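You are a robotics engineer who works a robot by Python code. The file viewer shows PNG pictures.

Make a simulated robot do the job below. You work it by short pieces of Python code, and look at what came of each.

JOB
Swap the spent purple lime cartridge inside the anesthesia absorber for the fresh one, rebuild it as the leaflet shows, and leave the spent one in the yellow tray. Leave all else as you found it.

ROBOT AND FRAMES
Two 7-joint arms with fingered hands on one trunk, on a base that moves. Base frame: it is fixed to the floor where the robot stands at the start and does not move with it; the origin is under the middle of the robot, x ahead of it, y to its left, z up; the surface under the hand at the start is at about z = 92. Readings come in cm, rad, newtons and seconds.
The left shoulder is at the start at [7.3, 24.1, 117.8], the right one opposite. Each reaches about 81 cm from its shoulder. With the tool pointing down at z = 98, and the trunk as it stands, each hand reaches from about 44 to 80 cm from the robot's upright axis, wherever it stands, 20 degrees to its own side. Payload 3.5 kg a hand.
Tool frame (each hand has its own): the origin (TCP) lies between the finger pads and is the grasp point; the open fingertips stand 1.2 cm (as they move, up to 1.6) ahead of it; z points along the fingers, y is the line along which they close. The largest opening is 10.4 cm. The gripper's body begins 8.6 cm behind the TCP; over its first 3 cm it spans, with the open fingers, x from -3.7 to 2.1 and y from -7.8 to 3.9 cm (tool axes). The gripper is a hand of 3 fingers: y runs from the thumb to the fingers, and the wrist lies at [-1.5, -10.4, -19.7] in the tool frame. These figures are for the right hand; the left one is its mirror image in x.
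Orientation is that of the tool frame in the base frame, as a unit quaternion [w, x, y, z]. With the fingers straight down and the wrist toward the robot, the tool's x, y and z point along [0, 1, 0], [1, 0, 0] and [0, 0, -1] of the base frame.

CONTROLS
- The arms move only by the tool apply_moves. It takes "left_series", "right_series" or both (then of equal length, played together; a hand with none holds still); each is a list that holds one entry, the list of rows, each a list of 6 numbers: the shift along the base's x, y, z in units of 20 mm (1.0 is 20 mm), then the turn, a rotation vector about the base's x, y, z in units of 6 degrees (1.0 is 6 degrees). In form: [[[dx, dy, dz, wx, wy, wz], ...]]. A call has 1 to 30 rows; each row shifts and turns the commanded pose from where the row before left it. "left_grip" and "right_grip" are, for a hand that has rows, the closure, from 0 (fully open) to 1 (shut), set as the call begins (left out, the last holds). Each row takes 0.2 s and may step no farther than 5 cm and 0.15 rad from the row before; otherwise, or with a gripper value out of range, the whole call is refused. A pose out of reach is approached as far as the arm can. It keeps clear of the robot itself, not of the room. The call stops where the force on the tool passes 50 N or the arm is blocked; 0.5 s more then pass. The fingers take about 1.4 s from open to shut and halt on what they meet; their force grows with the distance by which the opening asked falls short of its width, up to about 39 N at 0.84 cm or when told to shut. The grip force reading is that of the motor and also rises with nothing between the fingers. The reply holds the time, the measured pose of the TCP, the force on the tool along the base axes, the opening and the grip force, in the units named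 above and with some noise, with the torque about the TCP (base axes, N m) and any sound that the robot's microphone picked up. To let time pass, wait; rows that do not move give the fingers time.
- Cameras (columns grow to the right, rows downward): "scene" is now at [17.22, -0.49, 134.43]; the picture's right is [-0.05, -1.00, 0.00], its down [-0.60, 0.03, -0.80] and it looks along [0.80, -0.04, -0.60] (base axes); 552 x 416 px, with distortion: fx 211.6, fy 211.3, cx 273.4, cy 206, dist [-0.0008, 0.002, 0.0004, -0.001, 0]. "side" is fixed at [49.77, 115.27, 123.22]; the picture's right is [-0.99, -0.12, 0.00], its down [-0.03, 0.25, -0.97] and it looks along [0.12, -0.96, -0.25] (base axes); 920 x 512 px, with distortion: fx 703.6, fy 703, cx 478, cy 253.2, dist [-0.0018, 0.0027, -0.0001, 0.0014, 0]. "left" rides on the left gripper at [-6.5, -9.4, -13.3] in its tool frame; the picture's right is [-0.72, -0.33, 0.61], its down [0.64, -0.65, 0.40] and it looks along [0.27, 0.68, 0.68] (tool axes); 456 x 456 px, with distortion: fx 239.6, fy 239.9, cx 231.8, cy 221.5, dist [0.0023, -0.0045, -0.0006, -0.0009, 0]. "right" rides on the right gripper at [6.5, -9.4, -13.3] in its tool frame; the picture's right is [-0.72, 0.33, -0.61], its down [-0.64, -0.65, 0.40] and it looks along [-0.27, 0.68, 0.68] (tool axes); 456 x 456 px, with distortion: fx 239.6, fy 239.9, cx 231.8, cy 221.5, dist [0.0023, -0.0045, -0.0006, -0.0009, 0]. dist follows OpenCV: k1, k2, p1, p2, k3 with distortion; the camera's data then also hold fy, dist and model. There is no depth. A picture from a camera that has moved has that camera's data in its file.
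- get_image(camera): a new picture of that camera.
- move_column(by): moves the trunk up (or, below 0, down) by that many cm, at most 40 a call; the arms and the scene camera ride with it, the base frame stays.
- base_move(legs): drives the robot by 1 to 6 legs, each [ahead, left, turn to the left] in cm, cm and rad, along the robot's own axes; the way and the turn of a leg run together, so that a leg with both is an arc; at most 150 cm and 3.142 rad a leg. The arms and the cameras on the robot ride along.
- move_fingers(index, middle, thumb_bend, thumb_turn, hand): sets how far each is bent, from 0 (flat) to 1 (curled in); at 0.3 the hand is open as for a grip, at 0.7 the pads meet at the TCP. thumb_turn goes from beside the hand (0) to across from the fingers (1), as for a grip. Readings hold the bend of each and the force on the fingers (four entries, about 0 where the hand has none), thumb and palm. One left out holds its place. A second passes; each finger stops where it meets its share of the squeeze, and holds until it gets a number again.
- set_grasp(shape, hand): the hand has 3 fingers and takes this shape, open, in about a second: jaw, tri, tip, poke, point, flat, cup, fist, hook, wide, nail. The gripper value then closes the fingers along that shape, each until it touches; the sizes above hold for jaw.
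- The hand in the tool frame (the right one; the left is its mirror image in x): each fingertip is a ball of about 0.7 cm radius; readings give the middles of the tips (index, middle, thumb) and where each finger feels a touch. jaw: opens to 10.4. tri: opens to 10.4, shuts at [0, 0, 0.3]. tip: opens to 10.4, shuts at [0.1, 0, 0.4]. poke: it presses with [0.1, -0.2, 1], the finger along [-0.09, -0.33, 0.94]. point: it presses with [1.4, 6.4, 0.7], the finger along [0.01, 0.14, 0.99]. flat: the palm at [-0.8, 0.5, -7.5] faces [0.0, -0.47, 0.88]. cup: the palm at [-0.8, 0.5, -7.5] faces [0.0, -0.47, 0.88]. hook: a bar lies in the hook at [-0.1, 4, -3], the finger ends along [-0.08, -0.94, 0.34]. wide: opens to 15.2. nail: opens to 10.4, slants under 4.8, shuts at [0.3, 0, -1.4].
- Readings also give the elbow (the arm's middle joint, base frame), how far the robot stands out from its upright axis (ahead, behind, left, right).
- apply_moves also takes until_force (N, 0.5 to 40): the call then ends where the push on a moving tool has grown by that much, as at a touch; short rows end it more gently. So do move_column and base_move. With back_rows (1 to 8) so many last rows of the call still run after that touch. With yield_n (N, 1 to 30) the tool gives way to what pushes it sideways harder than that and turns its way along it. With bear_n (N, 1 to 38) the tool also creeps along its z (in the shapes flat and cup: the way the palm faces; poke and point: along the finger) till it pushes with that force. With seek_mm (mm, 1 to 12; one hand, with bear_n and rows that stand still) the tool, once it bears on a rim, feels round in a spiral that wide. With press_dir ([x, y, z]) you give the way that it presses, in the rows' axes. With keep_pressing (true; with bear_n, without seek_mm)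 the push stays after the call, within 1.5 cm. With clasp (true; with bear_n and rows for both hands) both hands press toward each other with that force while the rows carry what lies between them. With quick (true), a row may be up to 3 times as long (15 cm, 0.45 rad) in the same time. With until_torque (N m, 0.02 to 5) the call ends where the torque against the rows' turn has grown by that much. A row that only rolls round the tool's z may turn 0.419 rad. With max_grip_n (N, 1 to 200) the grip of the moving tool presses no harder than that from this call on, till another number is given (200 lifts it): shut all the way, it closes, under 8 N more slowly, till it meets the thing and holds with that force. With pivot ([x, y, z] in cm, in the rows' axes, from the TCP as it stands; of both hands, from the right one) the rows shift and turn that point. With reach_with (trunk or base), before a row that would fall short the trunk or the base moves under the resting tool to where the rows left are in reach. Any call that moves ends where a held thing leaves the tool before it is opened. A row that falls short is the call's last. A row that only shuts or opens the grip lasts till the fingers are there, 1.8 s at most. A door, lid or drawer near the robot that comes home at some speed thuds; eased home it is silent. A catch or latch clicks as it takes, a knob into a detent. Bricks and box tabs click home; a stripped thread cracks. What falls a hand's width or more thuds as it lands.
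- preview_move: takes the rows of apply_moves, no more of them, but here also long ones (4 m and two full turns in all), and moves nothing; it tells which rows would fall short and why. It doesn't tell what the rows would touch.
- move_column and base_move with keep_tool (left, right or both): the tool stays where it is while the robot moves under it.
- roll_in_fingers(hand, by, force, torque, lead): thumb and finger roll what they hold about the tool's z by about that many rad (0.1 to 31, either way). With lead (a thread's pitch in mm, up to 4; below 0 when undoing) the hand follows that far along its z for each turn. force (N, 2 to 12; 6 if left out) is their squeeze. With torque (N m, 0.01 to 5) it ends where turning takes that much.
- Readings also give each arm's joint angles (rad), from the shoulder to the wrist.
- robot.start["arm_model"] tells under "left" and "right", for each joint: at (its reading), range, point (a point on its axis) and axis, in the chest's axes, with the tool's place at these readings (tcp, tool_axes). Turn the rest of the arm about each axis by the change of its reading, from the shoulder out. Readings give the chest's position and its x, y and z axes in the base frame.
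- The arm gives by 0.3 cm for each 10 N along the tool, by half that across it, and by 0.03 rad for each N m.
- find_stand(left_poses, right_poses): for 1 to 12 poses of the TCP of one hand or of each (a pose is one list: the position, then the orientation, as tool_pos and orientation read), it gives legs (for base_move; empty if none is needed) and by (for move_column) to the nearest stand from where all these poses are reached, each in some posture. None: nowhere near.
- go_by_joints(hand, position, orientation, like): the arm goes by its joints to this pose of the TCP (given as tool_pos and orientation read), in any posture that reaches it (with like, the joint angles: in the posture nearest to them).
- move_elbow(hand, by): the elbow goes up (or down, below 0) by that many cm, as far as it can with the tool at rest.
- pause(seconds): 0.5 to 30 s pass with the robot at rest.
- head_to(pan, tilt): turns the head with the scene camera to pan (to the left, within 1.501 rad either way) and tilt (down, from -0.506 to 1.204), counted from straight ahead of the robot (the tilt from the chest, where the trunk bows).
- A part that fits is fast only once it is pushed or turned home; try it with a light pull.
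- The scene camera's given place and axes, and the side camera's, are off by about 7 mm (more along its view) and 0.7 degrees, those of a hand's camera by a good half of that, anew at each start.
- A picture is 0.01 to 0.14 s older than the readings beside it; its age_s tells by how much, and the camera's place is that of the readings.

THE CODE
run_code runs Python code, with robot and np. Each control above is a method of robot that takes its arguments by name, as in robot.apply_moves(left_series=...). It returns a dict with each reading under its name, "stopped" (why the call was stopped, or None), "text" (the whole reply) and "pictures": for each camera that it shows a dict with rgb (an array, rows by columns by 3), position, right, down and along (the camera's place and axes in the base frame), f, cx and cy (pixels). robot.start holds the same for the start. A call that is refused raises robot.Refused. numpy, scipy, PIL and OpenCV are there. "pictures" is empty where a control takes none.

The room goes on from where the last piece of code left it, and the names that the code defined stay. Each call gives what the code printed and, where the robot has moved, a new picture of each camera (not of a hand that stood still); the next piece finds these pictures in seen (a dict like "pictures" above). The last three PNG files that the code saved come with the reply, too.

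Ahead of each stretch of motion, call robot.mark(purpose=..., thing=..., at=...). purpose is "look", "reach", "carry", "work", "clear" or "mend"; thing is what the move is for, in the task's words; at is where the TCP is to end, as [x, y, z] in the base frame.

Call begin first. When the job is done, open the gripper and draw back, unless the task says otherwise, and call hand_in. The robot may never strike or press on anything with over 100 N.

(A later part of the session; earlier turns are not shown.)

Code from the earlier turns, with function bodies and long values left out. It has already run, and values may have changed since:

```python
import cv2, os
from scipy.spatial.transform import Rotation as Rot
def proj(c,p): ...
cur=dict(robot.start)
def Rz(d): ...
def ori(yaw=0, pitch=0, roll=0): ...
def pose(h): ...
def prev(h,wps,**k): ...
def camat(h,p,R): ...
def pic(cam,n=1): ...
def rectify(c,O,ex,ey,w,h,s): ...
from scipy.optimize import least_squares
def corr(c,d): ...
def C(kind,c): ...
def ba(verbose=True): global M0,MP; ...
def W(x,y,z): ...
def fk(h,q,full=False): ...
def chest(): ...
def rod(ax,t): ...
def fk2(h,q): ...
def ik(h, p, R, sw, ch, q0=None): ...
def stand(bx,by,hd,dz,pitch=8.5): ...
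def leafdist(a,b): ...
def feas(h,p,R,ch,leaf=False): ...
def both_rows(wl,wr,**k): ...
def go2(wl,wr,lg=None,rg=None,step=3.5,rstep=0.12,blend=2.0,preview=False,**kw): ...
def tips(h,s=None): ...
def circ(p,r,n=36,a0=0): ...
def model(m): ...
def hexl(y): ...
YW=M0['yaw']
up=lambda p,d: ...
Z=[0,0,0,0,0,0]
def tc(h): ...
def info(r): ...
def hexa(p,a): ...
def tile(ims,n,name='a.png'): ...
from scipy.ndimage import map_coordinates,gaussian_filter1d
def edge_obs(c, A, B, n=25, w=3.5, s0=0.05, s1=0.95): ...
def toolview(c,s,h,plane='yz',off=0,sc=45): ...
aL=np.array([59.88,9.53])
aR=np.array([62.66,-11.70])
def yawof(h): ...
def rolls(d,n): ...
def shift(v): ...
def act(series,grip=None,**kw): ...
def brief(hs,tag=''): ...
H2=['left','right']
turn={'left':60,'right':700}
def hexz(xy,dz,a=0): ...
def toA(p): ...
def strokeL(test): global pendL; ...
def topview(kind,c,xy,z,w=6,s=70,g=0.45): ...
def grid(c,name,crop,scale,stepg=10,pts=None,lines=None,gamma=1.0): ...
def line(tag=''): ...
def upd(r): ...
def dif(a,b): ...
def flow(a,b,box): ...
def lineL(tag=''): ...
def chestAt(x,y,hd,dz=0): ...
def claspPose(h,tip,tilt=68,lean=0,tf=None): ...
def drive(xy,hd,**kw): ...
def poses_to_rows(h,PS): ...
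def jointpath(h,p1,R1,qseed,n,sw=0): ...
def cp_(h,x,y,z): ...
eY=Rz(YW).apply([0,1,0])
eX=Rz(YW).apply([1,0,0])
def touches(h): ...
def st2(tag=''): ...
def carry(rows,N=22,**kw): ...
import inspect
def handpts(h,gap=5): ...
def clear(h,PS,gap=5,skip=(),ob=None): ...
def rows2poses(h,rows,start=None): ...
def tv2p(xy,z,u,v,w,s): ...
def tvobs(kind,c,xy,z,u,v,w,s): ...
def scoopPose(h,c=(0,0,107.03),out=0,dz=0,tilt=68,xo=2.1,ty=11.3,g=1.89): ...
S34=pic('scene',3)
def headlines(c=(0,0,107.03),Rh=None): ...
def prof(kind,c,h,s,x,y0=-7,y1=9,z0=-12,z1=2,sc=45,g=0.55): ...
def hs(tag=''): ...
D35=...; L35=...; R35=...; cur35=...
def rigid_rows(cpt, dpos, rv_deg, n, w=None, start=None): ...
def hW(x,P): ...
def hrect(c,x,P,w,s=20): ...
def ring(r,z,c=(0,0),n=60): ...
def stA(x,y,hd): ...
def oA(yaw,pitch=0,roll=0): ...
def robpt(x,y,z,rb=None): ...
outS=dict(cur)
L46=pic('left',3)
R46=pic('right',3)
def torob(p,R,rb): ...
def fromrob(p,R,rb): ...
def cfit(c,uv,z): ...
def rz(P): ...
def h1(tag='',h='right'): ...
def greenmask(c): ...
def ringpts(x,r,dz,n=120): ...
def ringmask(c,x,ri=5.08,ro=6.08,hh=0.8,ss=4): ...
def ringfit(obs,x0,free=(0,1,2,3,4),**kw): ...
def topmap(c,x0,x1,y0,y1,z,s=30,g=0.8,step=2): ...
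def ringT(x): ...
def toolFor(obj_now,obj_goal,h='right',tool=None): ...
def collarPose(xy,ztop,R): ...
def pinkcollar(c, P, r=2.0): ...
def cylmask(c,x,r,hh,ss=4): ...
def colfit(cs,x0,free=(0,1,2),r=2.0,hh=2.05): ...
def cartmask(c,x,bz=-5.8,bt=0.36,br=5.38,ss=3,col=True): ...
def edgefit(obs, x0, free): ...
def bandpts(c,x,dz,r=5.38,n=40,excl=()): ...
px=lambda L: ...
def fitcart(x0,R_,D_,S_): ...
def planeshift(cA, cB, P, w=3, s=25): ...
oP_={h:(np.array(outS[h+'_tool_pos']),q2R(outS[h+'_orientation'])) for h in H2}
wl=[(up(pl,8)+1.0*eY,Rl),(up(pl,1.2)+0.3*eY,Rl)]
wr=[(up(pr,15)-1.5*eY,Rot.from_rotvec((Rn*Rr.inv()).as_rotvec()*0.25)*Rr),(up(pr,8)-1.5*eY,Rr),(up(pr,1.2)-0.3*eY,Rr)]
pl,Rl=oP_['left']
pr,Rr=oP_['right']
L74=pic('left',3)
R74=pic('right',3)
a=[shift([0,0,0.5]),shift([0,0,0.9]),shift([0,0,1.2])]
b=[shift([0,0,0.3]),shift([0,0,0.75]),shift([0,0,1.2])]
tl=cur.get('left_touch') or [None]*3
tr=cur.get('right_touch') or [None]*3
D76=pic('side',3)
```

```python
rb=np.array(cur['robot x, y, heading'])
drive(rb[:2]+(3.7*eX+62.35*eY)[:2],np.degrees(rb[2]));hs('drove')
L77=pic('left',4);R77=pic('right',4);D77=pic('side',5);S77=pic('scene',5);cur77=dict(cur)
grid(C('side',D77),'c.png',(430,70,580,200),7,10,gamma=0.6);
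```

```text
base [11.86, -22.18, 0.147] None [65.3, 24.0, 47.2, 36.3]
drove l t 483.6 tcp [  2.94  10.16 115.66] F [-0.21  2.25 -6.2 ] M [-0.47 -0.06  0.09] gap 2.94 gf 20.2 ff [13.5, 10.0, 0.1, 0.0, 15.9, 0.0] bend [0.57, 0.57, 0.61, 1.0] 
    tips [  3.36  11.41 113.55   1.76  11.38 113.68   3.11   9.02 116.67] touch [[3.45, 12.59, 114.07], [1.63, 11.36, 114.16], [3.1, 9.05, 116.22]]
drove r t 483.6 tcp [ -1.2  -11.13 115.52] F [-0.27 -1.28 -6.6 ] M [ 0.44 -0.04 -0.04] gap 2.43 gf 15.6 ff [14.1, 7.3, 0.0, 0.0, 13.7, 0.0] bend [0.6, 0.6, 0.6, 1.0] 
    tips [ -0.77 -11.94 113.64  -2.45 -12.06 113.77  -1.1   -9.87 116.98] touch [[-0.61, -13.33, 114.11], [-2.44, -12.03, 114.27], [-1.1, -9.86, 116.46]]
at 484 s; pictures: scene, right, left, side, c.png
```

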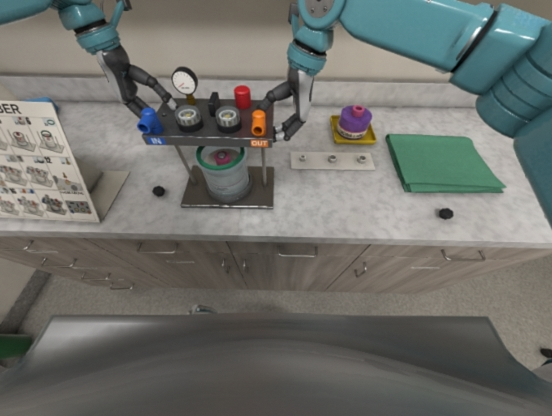

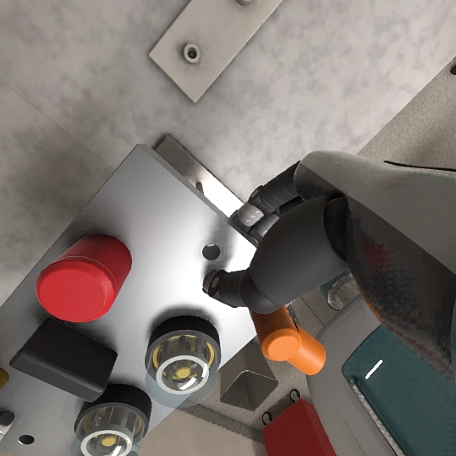

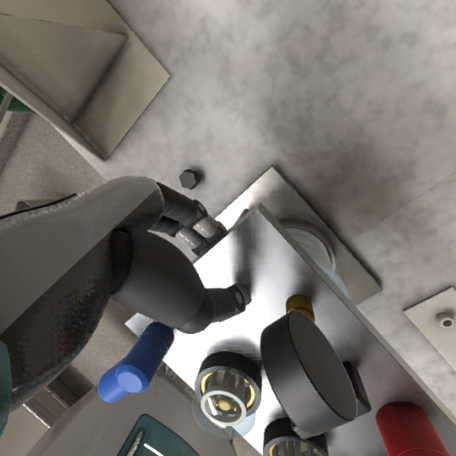

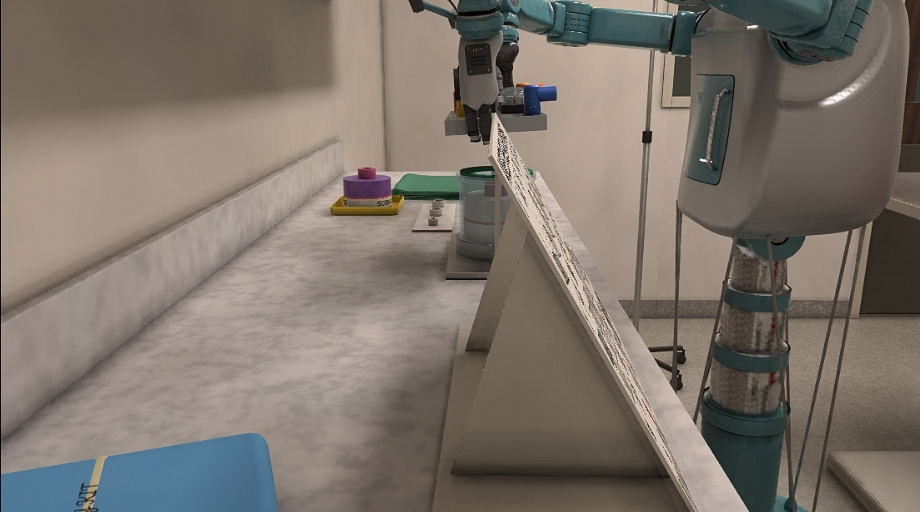

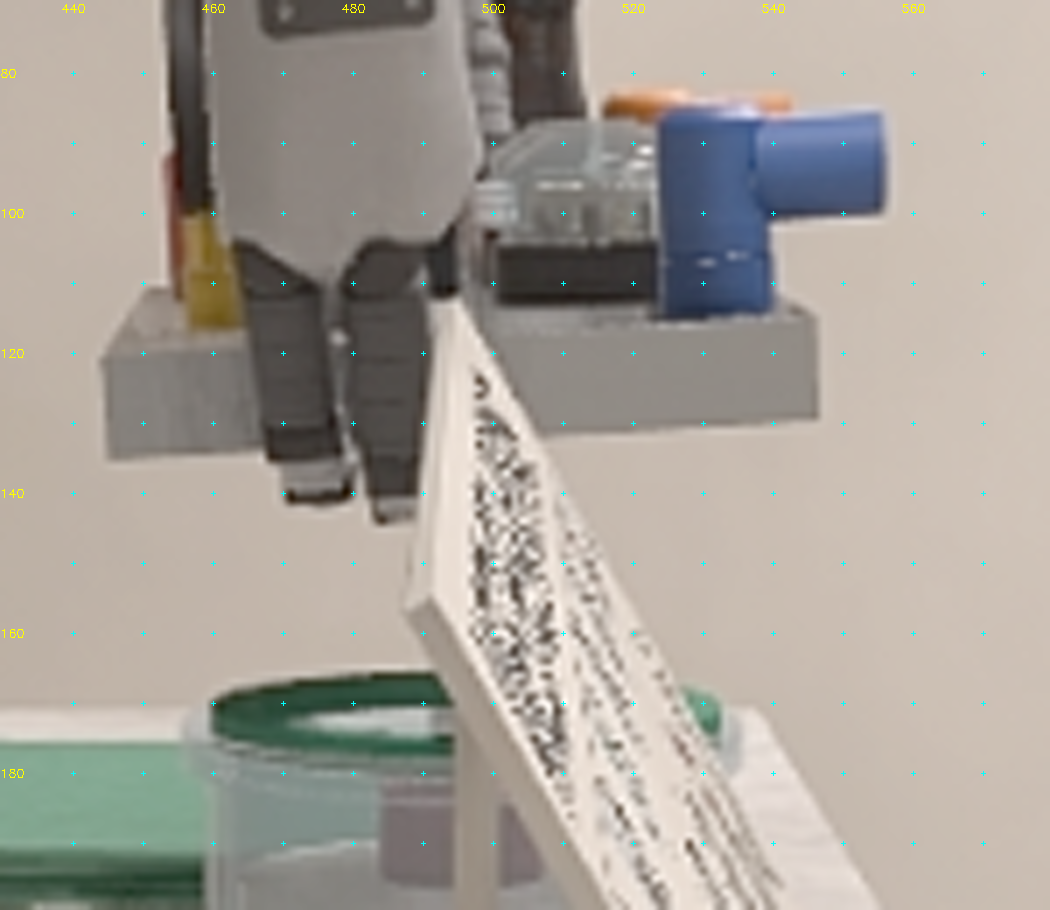

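```python
def seg(p,q,n): 
    p=np.array(p,float);q=np.array(q,float);return [(p+(q-p)*s,(q-p)/np.linalg.norm(q-p)) for s in np.linspace(0,1,n)]
def cir(c,r,n,t0=0,t1=360): return [(np.array(c)+r*np.array([np.cos(t),np.sin(t),0]),np.array([-np.sin(t),np.cos(t),0])) for t in np.radians(np.linspace(t0,t1,n,endpoint=False))]
A_,B_,H_=7.416,12.907,2.11
HE={'side':seg((A_,B_,.3),(A_,B_,1.8),6)+seg((-A_,B_,.3),(-A_,B_,1.8),6)+seg((5,B_,0),(7.1,B_,0),6)+seg((-7.1,B_,0),(-4.6,B_,0),6)+seg((A_,10,H_),(A_,-10,H_),8),
'right':seg((A_,-12.4,H_),(A_,-8,H_),8)+seg((A_,-3,H_),(A_,3,H_),6)+seg((7,-B_,H_),(2,-B_,H_),8)+cir((0,-10.7,H_),.58,12)+cir((0,10.7,H_),.58,8)+seg((-A_,-8,H_),(-A_,-5.8,H_),5),
'left':seg((7,B_,H_),(4.2,B_,H_),8)+seg((A_,12.4,H_),(A_,7,H_),8)+seg((A_,12,0),(A_,4,0),8)+seg((-A_,12.5,H_),(-A_,11.7,H_),3)+seg((-A_,8,H_),(-A_,6,H_),5),
'scene':seg((-A_,8,0),(-A_,-8,0),12)+seg((-A_,-B_,.4),(-A_,-B_,1.7),4)+seg((-A_,B_,.4),(-A_,B_,1.7),4)+seg((3,-B_,H_),(7,-B_,H_),5)+seg((A_,-12.4,H_),(A_,-9,H_),5)+seg((A_,12.4,H_),(A_,9,H_),4)+seg((5,B_,H_),(7,B_,H_),3)}
PA,PB,PZ=7.869,13.414,93.17
BE={'right':seg((PA,-13,PZ),(PA,-12.3,PZ),3)+seg((7.4,-PB,PZ),(1,-PB,PZ),8),
'left':seg((PA,13,PZ),(PA,0,PZ),10)+seg((7.4,PB,PZ),(3,PB,PZ),6),
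'scene':seg((-7,PB,PZ),(3,PB,PZ),8)+seg((-7,-PB,PZ),(7,-PB,PZ),10)+seg((-PA,12.5,92.3),(-PA,-12.5,92.3),10)}
def findedges(c,PT,rng=2.5,thr=5):
    im=cv2.GaussianBlur(c['rgb'].astype(np.float32),(0,0),0.6);out=[]
    ss=np.arange(-rng-1,rng+1.01,0.25)
    for i,(P,T) in enumerate(PT):
        q=proj(c,[P,P+0.1*T]);t=q[1]-q[0];t/=np.linalg.norm(t);n=np.array([-t[1],t[0]])
        if not(4<q[0][0]<im.shape[1]-5 and 4<q[0][1]<im.shape[0]-5): continue
        U=q[0]+ss[:,None,None]*n+np.array([-1,0,1.])[None,:,None]*t
        v=np.stack([map_coordinates(im[...,k],[U[...,1],U[...,0]],order=1).mean(1) for k in range(3)],1)
        g=np.linalg.norm(v[4:]-v[:-4],axis=1)/np.sqrt(3);s=ss[2:-2];gw=g*np.exp(-0.5*(s/(rng*0.9))**2);k=gw.argmax()
        while 0<k<len(g)-1 and max(g[k-1],g[k+1])>g[k]: k+=1 if g[k+1]>g[k-1] else -1
        if g[k]<thr or k<2 or k>len(g)-3: continue
        w=np.clip(g[k-2:k+3]-0.6*g[k],0,None);out.append((i,q[0]+n*(w@s[k-2:k+3])/w.sum(),n))
    return out
def hpts(x,PT):
    R=Rz(YW)*Rot.from_rotvec(np.radians(x[3:6]));o=W(*x[:3]);return [(o+R.apply(P),R.apply(T)) for P,T in PT]
def baseshift(kind,c):
    PT=[(W(*P),Rz(YW).apply(T)) for P,T in BE[kind]];E=findedges(c,PT,2.5);N=np.array([e[2] for e in E]);d=np.array([e[2]@(e[1]-proj(c,PT[e[0]][0])) for e in E])
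    return least_squares(lambda s:np.r_[N@s-d,0.1*s],[0,0],loss='soft_l1',f_scale=0.2).x
def headfit(pics,x0,rngs=(5,2.5,1.5),shifts=None,show=None):
    x=np.array(x0,float);cams={k:C(k,v) for k,v in pics.items()}
    for k in cams:
        if shifts and k in shifts: cams[k]=dict(cams[k]);cams[k]['cx']=cams[k]['cx']+shifts[k][0];cams[k]['cy']=cams[k]['cy']+shifts[k][1]
    WT={'side':1.5,'right':0.8,'left':0.6,'scene':1.0}
    for rng in rngs:
        E={k:findedges(c,hpts(x,HE[k]),rng if k in('right','left') else min(rng,3)) for k,c in cams.items()}
        def f(v):
            o=[]
            for k,c in cams.items():
                q=proj(c,[p for p,t in hpts(v,HE[k])]);o+=[WT[k]*e[2]@(q[e[0]]-e[1]) for e in E[k]]
            return np.array(o)
        s=least_squares(f,x,loss='cauchy',f_scale=0.6,jac=lambda v:np.stack([(f(v+d)-f(v-d))/0.02 for d in np.eye(6)*0.01],1),max_nfev=12);x=s.x
    if show:
        ims=[]
        for k,crop,sc in[('side',(435,90,555,190),5),('scene',(130,80,290,213),3.75),('left',(110,190,350,390),2.5),('right',(10,130,290,363),2.143)]:
            c=cams[k];im=grid(c,'t.png',crop,sc,0,pts=[p for p,t in hpts(x,HE[k])],gamma=0.8)
            for e in E[k]: cv2.drawMarker(im,(int((e[1][0]-crop[0]+.5)*sc),int((e[1][1]-crop[1]+.5)*sc)),(0,255,0),cv2.MARKER_CROSS,4)
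            ims.append(cv2.resize(im,(600,500)))
        tile(ims,2,show)
    return x,np.median(np.abs(s.fun)),len(s.fun)
ref={'side':D35,'right':R35,'left':L35,'scene':S34};now={'side':D77,'right':R77,'left':L77,'scene':S77}
sh0={k:baseshift(k,C(k,ref[k])) for k in BE};sh1={k:baseshift(k,C(k,now[k])) for k in BE};print(sh0,sh1)
print('ref',headfit(ref,[0,0,107.03,0,0,0],(2.5,1.5),show='a.png'),headfit(ref,[0,0,107.03,0,0,0],(2.5,1.5),sh0))
print('now',headfit(now,[0.4,-0.4,114.2,0,3.3,0],show='b.png'),headfit(now,[0.4,-0.4,114.2,0,3.3,0],shifts=sh1))
```

```text
{'right': array([ 0.27, -1.79]), 'left': array([ 0.77, -0.14]), 'scene': array([-0.03,  0.89])} {'right': array([ 0.08, -0.55]), 'left': array([0.92, 0.88]), 'scene': array([-0.03,  0.83])}
ref (array([ -0.  ,  -0.03, 106.99,  -0.02,  -0.1 ,   0.03]), np.float64(0.23806838290945054), 125) (array([ -0.02,   0.05, 107.06,  -0.16,  -0.01,  -0.22]), np.float64(0.34166709675286777), 121)
now (array([  0.34,  -0.51, 114.3 ,  -0.01,   3.09,   0.05]), np.float64(0.370930008428485), 128) (array([  0.34,  -0.52, 114.35,  -0.25,   3.12,   0.05]), np.float64(0.23919440452521487), 122)
at 484 s; pictures: a.png, b.png
```

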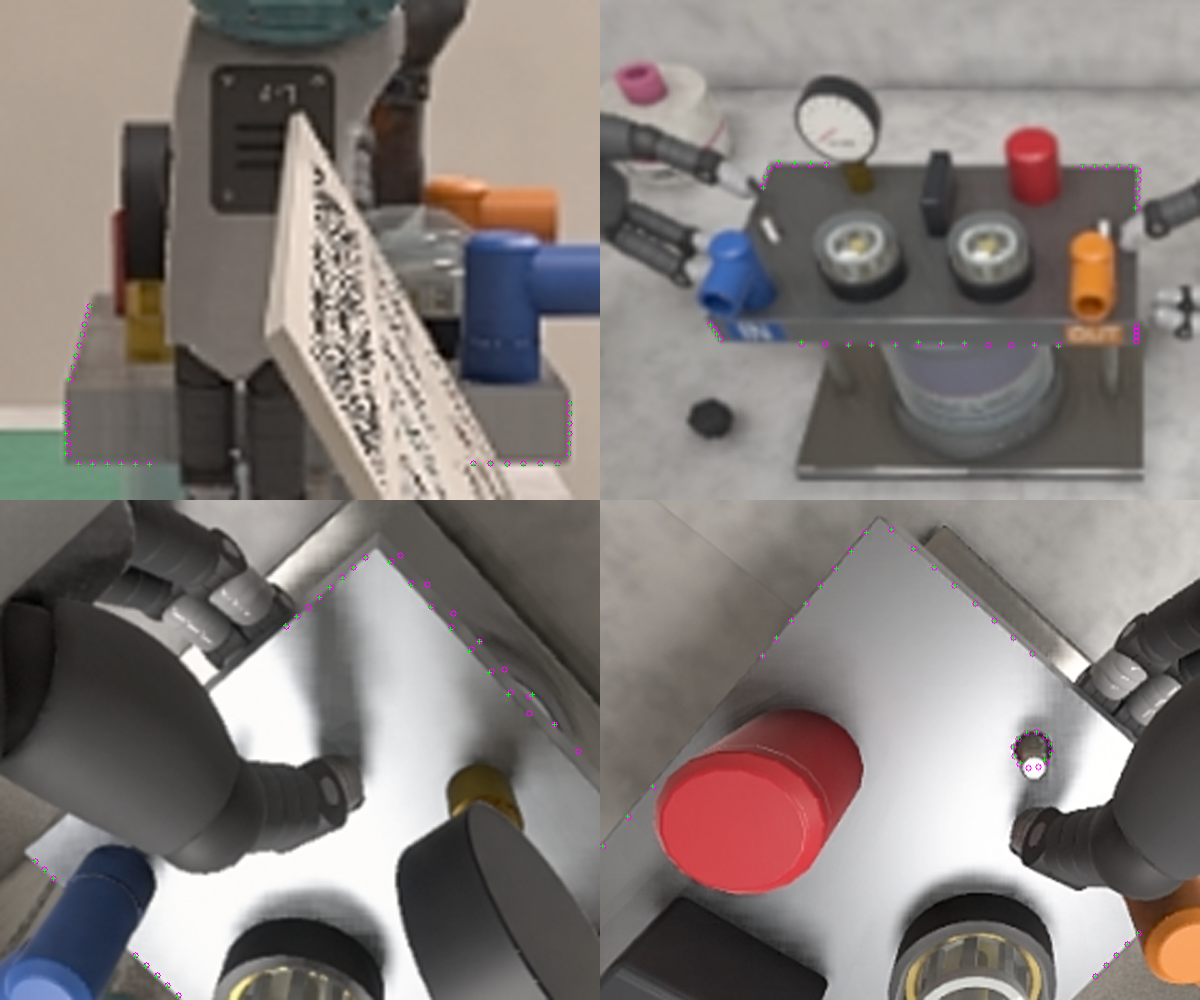

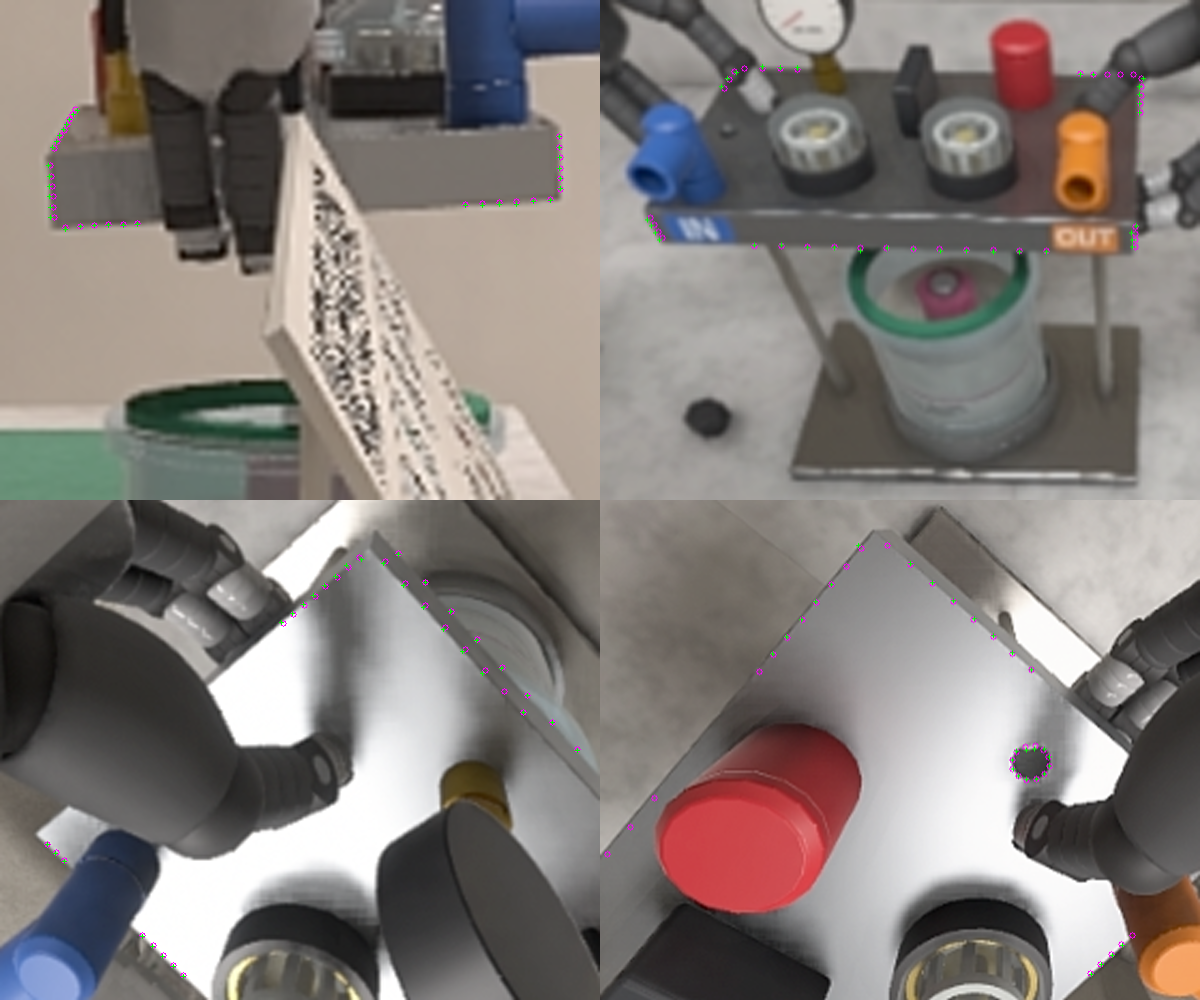

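```python
def headT(x): return W(*x[:3]),Rz(YW)*Rot.from_rotvec(np.radians(x[3:6]))
def headrows(x,xg,n,w=None):
    p,R=headT(x);pg,Rg=headT(xg);return rigid_rows(p,pg-p,np.degrees((Rg*R.inv()).as_rotvec()),n,w)
def measure(x0,show=None,rngs=(3.5,2.5,1.5)):
    pics={'side':pic('side',4),'right':pic('right',3),'left':pic('left',3),'scene':pic('scene',4)}
    sh={k:baseshift(k,C(k,pics[k])) for k in BE}
    a=headfit(pics,x0,rngs,show=show);b=headfit(pics,a[0],(2,1.5),shifts=sh);print('raw',a,'\nshifted',b,{k:v.round(2) for k,v in sh.items()})
    return (a[0]-XR0+b[0]-XR1)/2+[0,0,107.03,0,0,0],pics
XR0=np.array([0,-0.03,106.99,0,-0.1,0.03]);XR1=np.array([-0.02,0.04,107.05,-0.16,0,-0.1])
xn=np.array([0.35,-0.52,114.33,-0.05,3.15,0.08])
r1=headrows(xn,[0,0,112.7,0,0,0],4,[0.6,1,1,1])
act({h:r1[h]+[shift([0,0,-0.8]),shift([0,0,-0.5])] for h in H2},until_force=5);hs('hover')
xn,P78=measure([0,0,111.4,0,0,0],'a.png');print(xn)
```

```text
hover l t 485.8 tcp [  2.4   10.6  112.94] F [-0.74 -1.01 -6.  ] M [-0.52 -0.04  0.07] gap 2.93 gf 20.0 ff [12.7, 10.9, 0.0, 0.0, 16.5, 0.1] bend [0.58, 0.58, 0.61, 1.0] 
    tips [  2.94  11.85 110.85   1.22  11.78 110.95   2.48   9.46 114.02] touch [[3.01, 13.0, 111.48], [1.14, 11.76, 111.4], [2.52, 9.5, 113.59]]
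hover r t 485.8 tcp [ -1.61 -10.75 112.53] F [ 0.59  1.44 -7.1 ] M [0.46 0.03 0.  ] gap 2.4 gf 14.7 ff [14.1, 7.5, 0.0, 0.0, 14.2, 0.0] bend [0.61, 0.6, 0.6, 1.0] 
    tips [ -1.09 -11.56 110.67  -2.85 -11.55 110.86  -1.6   -9.5  113.99] touch [[-1.02, -12.84, 111.22], [-2.78, -11.6, 111.2], [-1.47, -9.42, 113.45]]
raw (array([ -0.01,   0.08, 111.37,   0.28,   0.14,   0.02]), np.float64(0.24278666408945637), 130) 
shifted (array([ -0.03,   0.13, 111.44,   0.01,   0.14,  -0.06]), np.float64(0.25617867602381844), 128) {'right': array([ 0.44, -1.64]), 'left': array([ 0.32, -0.12]), 'scene': array([0.04, 0.82])}
[ -0.01   0.1  111.41   0.22   0.19   0.02]
at 486 s; pictures: scene, right, left, side, a.png
```

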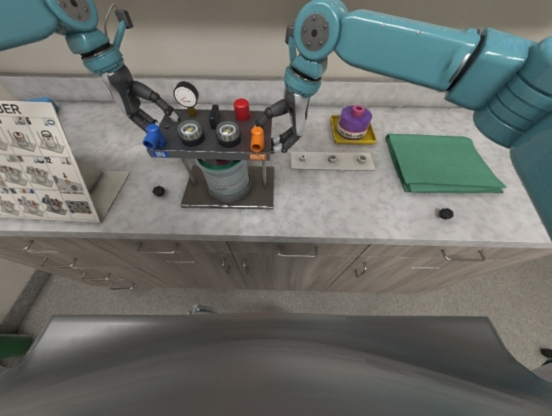

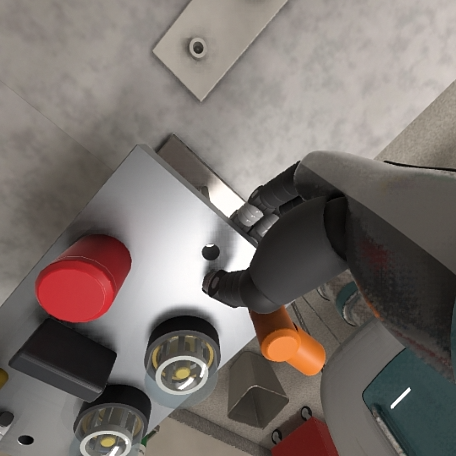

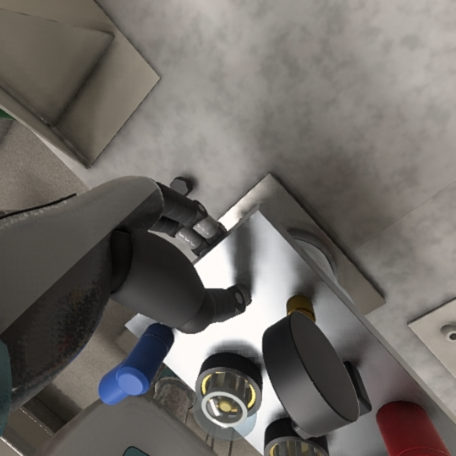

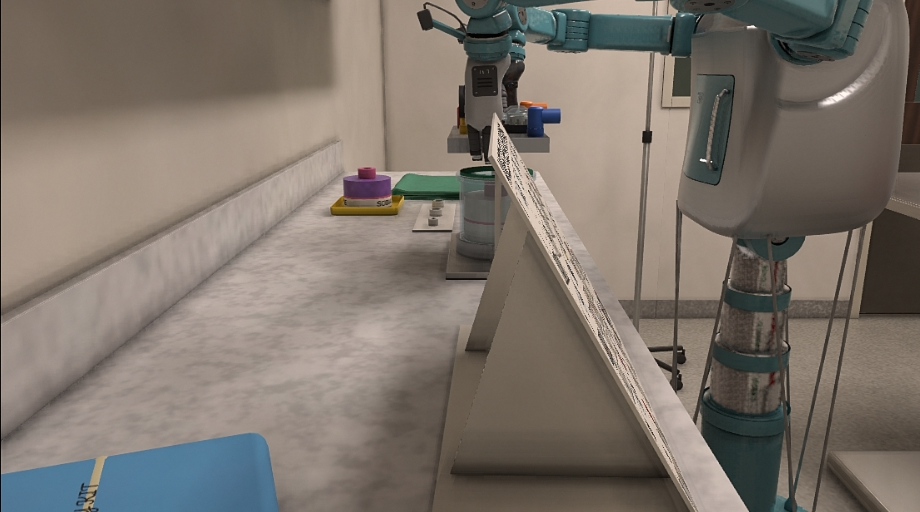

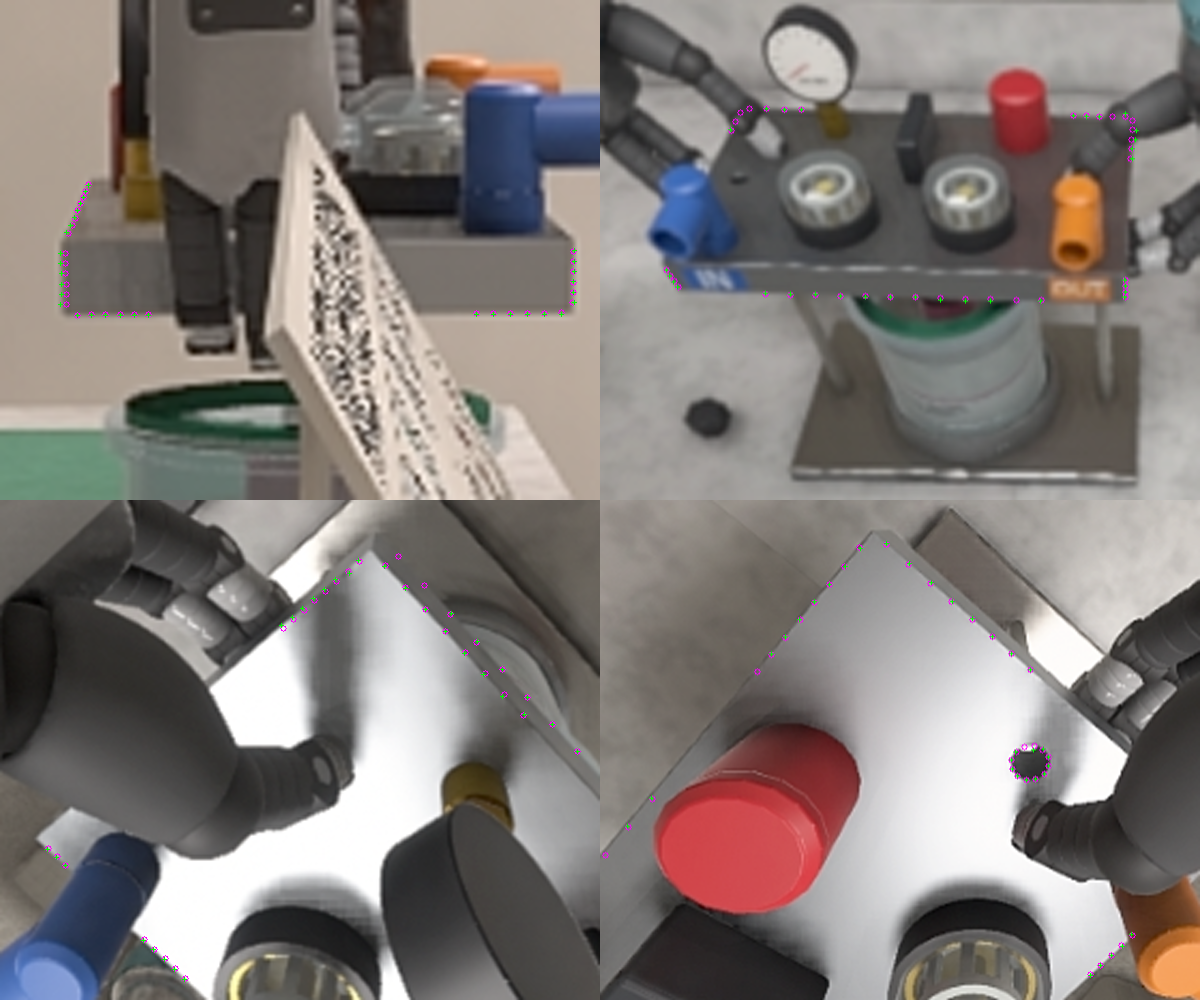

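```python
rw=[shift(-0.09*eY+[0,0,-0.2])]+[shift([0,0,-0.35])]*3+[shift([0,0,-0.45])]*8
act({'left':rw,'right':rw},until_force=5);hs('down')
zc=(pose('left')[0][2]+pose('right')[0][2])/2-(112.94+112.53)/2+111.41
xn,P79=measure([0,0,zc,0,0,0],'a.png');print(zc,xn)
```

```text
down l t 488.9 tcp [  2.51  10.51 108.55] F [ 0.7   0.72 -5.2 ] M [-0.65 -0.02  0.06] gap 2.96 gf 19.8 ff [13.8, 11.6, 0.0, 0.0, 19.0, 0.0] bend [0.58, 0.58, 0.61, 1.0] 
    tips [  2.94  11.73 106.59   1.33  11.69 106.56   2.59   9.37 109.63] touch [[3.16, 12.89, 107.06], [1.33, 11.64, 106.98], [2.57, 9.25, 109.3]]
down r t 488.9 tcp [ -1.62 -10.79 108.28] F [ 1.06 -1.15 -5.9 ] M [ 0.49 -0.09  0.03] gap 2.34 gf 17.3 ff [15.0, 8.0, 0.0, 0.1, 16.8, 0.0] bend [0.62, 0.61, 0.6, 1.0] 
    tips [ -1.13 -11.53 106.6   -2.85 -11.59 106.61  -1.58  -9.52 109.83] touch [[-1.06, -12.86, 107.05], [-2.72, -11.54, 107.13], [-1.51, -9.51, 109.26]]
STOP stopped in row 12 (right hand): the force on the tool changed by as much as was asked; the commanded pose now lies on the row's line, as far along as the tool got
raw (array([ -0.02,  -0.02, 107.02,  -0.01,   0.05,   0.07]), np.float64(0.253973816028894), 128) 
shifted (array([ -0.05,   0.07, 107.11,  -0.4 ,   0.03,  -0.11]), np.float64(0.35241682465753293), 133) {'right': array([ 0.51, -2.43]), 'left': array([ 0.09, -0.42]), 'scene': array([0.03, 0.8 ])}
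107.08999999999999 [ -0.03   0.02 107.07  -0.12   0.09   0.01]
at 489 s; pictures: scene, right, left, side, a.png
```

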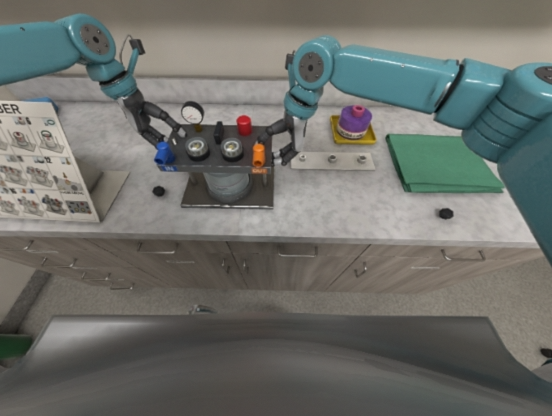

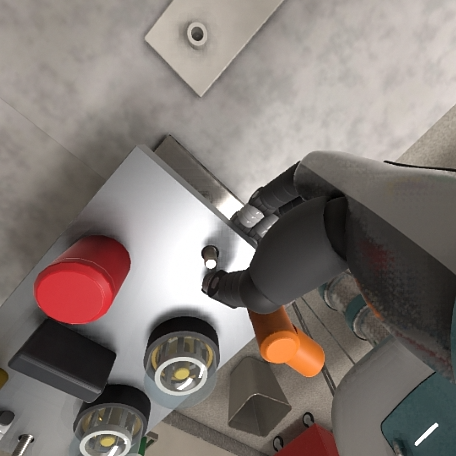

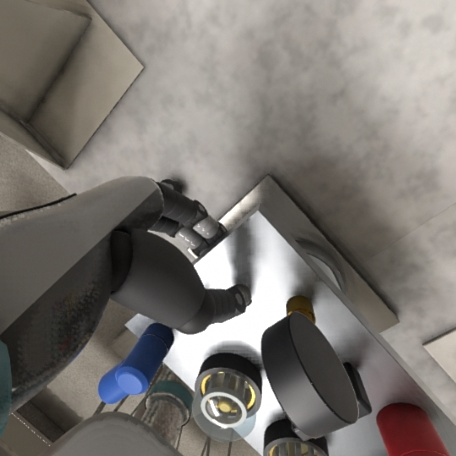

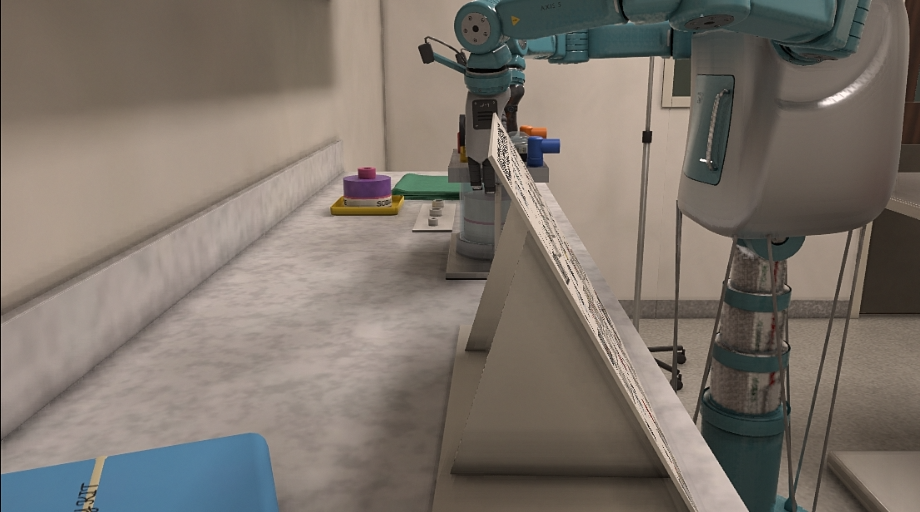

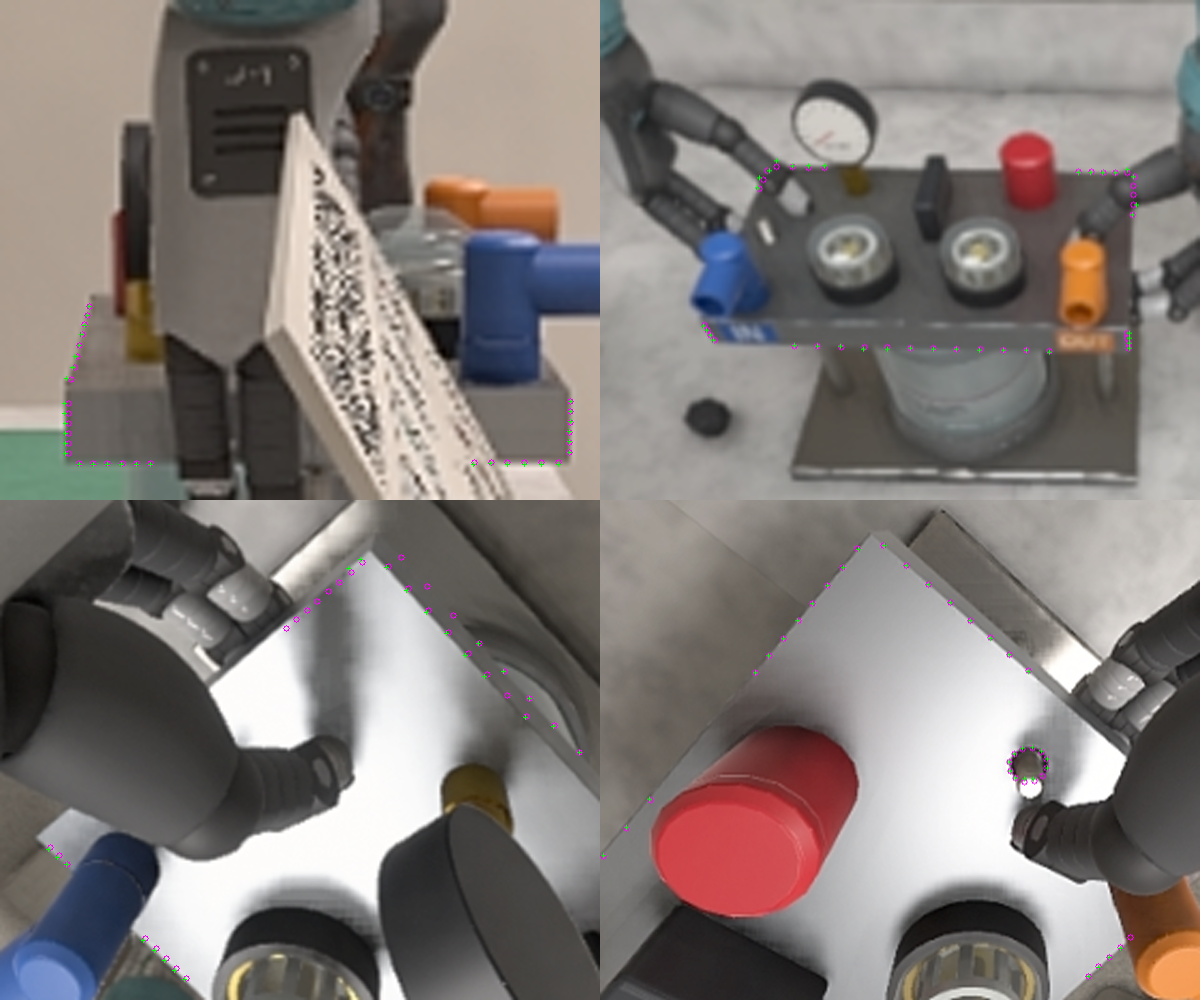

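```python
rw=[shift([0,0,-0.2]),shift([0,0,-0.15])]
act({'left':rw,'right':rw});hs('rest')
robot.mark(purpose='clear',thing='absorber head',at=(pose('right')[0]-3*eY).tolist())
act({'left':[Z],'right':[Z]},{'left':0.56,'right':0.57});hs('open')
act({'left':[shift(0.9*eY)]*3,'right':[shift(-0.9*eY)]*3});hs('out')
xn,P80=measure([0,0,107.03,0,0,0]);print(xn)
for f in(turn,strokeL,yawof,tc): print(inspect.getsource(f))
SA=(-42.3,2.0,0);ax_,ay_,ah_=stA(*SA)
for dz in(0,-6,-12):
    ch=chestAt(ax_,ay_,ah_,dz);print('dz',dz,ch[0])
    for h,ys,a in[('right',(157,100,37),aR),('left',(-66,-106,-146),aL)]:
        for y in ys: print('  ',h,y,feas(h,np.r_[a[:2],111.5],ori(y,0),ch,h=='left'))
    for y in(-20,10,40): print('   pickR',y,feas('right',W(-9.3,-62.4,94.3),ori(y,0),ch))
    for y in(0,-15,-30): print('   pickL',y,feas('left',W(-3.4,20.8,94.3),ori(y,0),ch,True))
```

```text
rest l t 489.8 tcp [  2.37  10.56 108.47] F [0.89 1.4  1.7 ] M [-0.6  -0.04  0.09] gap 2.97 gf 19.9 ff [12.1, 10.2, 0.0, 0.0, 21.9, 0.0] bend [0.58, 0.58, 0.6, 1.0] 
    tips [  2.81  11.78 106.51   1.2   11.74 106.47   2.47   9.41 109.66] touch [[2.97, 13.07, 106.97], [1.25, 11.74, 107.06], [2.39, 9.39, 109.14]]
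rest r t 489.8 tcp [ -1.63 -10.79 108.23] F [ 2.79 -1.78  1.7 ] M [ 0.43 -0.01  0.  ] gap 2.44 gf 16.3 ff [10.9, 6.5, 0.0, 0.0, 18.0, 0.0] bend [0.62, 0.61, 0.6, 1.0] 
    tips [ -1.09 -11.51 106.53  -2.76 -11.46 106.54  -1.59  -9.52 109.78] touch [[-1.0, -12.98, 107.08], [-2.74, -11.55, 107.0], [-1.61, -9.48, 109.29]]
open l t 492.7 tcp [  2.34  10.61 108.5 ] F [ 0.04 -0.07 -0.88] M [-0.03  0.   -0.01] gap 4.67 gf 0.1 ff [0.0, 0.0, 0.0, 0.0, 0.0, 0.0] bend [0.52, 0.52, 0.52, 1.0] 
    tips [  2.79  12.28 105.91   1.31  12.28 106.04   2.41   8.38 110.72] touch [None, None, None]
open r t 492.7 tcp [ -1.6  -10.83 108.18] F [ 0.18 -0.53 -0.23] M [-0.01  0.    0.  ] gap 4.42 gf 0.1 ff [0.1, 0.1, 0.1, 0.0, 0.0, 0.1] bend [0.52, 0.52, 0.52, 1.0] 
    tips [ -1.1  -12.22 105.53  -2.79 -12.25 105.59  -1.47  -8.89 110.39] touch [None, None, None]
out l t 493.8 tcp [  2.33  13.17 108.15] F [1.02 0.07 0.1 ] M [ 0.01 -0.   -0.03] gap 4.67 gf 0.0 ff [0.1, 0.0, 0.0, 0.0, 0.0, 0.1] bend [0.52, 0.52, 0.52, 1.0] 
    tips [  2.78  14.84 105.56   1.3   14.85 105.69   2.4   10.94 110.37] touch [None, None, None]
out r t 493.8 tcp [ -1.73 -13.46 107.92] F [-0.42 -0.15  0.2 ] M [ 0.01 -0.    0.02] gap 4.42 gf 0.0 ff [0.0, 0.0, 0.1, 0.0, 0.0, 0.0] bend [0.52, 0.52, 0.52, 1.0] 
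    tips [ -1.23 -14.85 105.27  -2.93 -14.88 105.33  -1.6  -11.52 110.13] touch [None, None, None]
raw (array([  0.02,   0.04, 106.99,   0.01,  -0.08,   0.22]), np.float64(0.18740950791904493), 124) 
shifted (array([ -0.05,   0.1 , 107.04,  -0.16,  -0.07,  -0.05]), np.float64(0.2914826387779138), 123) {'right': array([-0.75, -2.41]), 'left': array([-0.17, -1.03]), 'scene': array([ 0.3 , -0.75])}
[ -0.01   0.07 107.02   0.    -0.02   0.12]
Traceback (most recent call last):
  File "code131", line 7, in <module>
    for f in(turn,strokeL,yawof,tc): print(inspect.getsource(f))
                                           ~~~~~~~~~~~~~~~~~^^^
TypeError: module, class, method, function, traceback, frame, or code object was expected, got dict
at 494 s; pictures: scene, right, left, side
```

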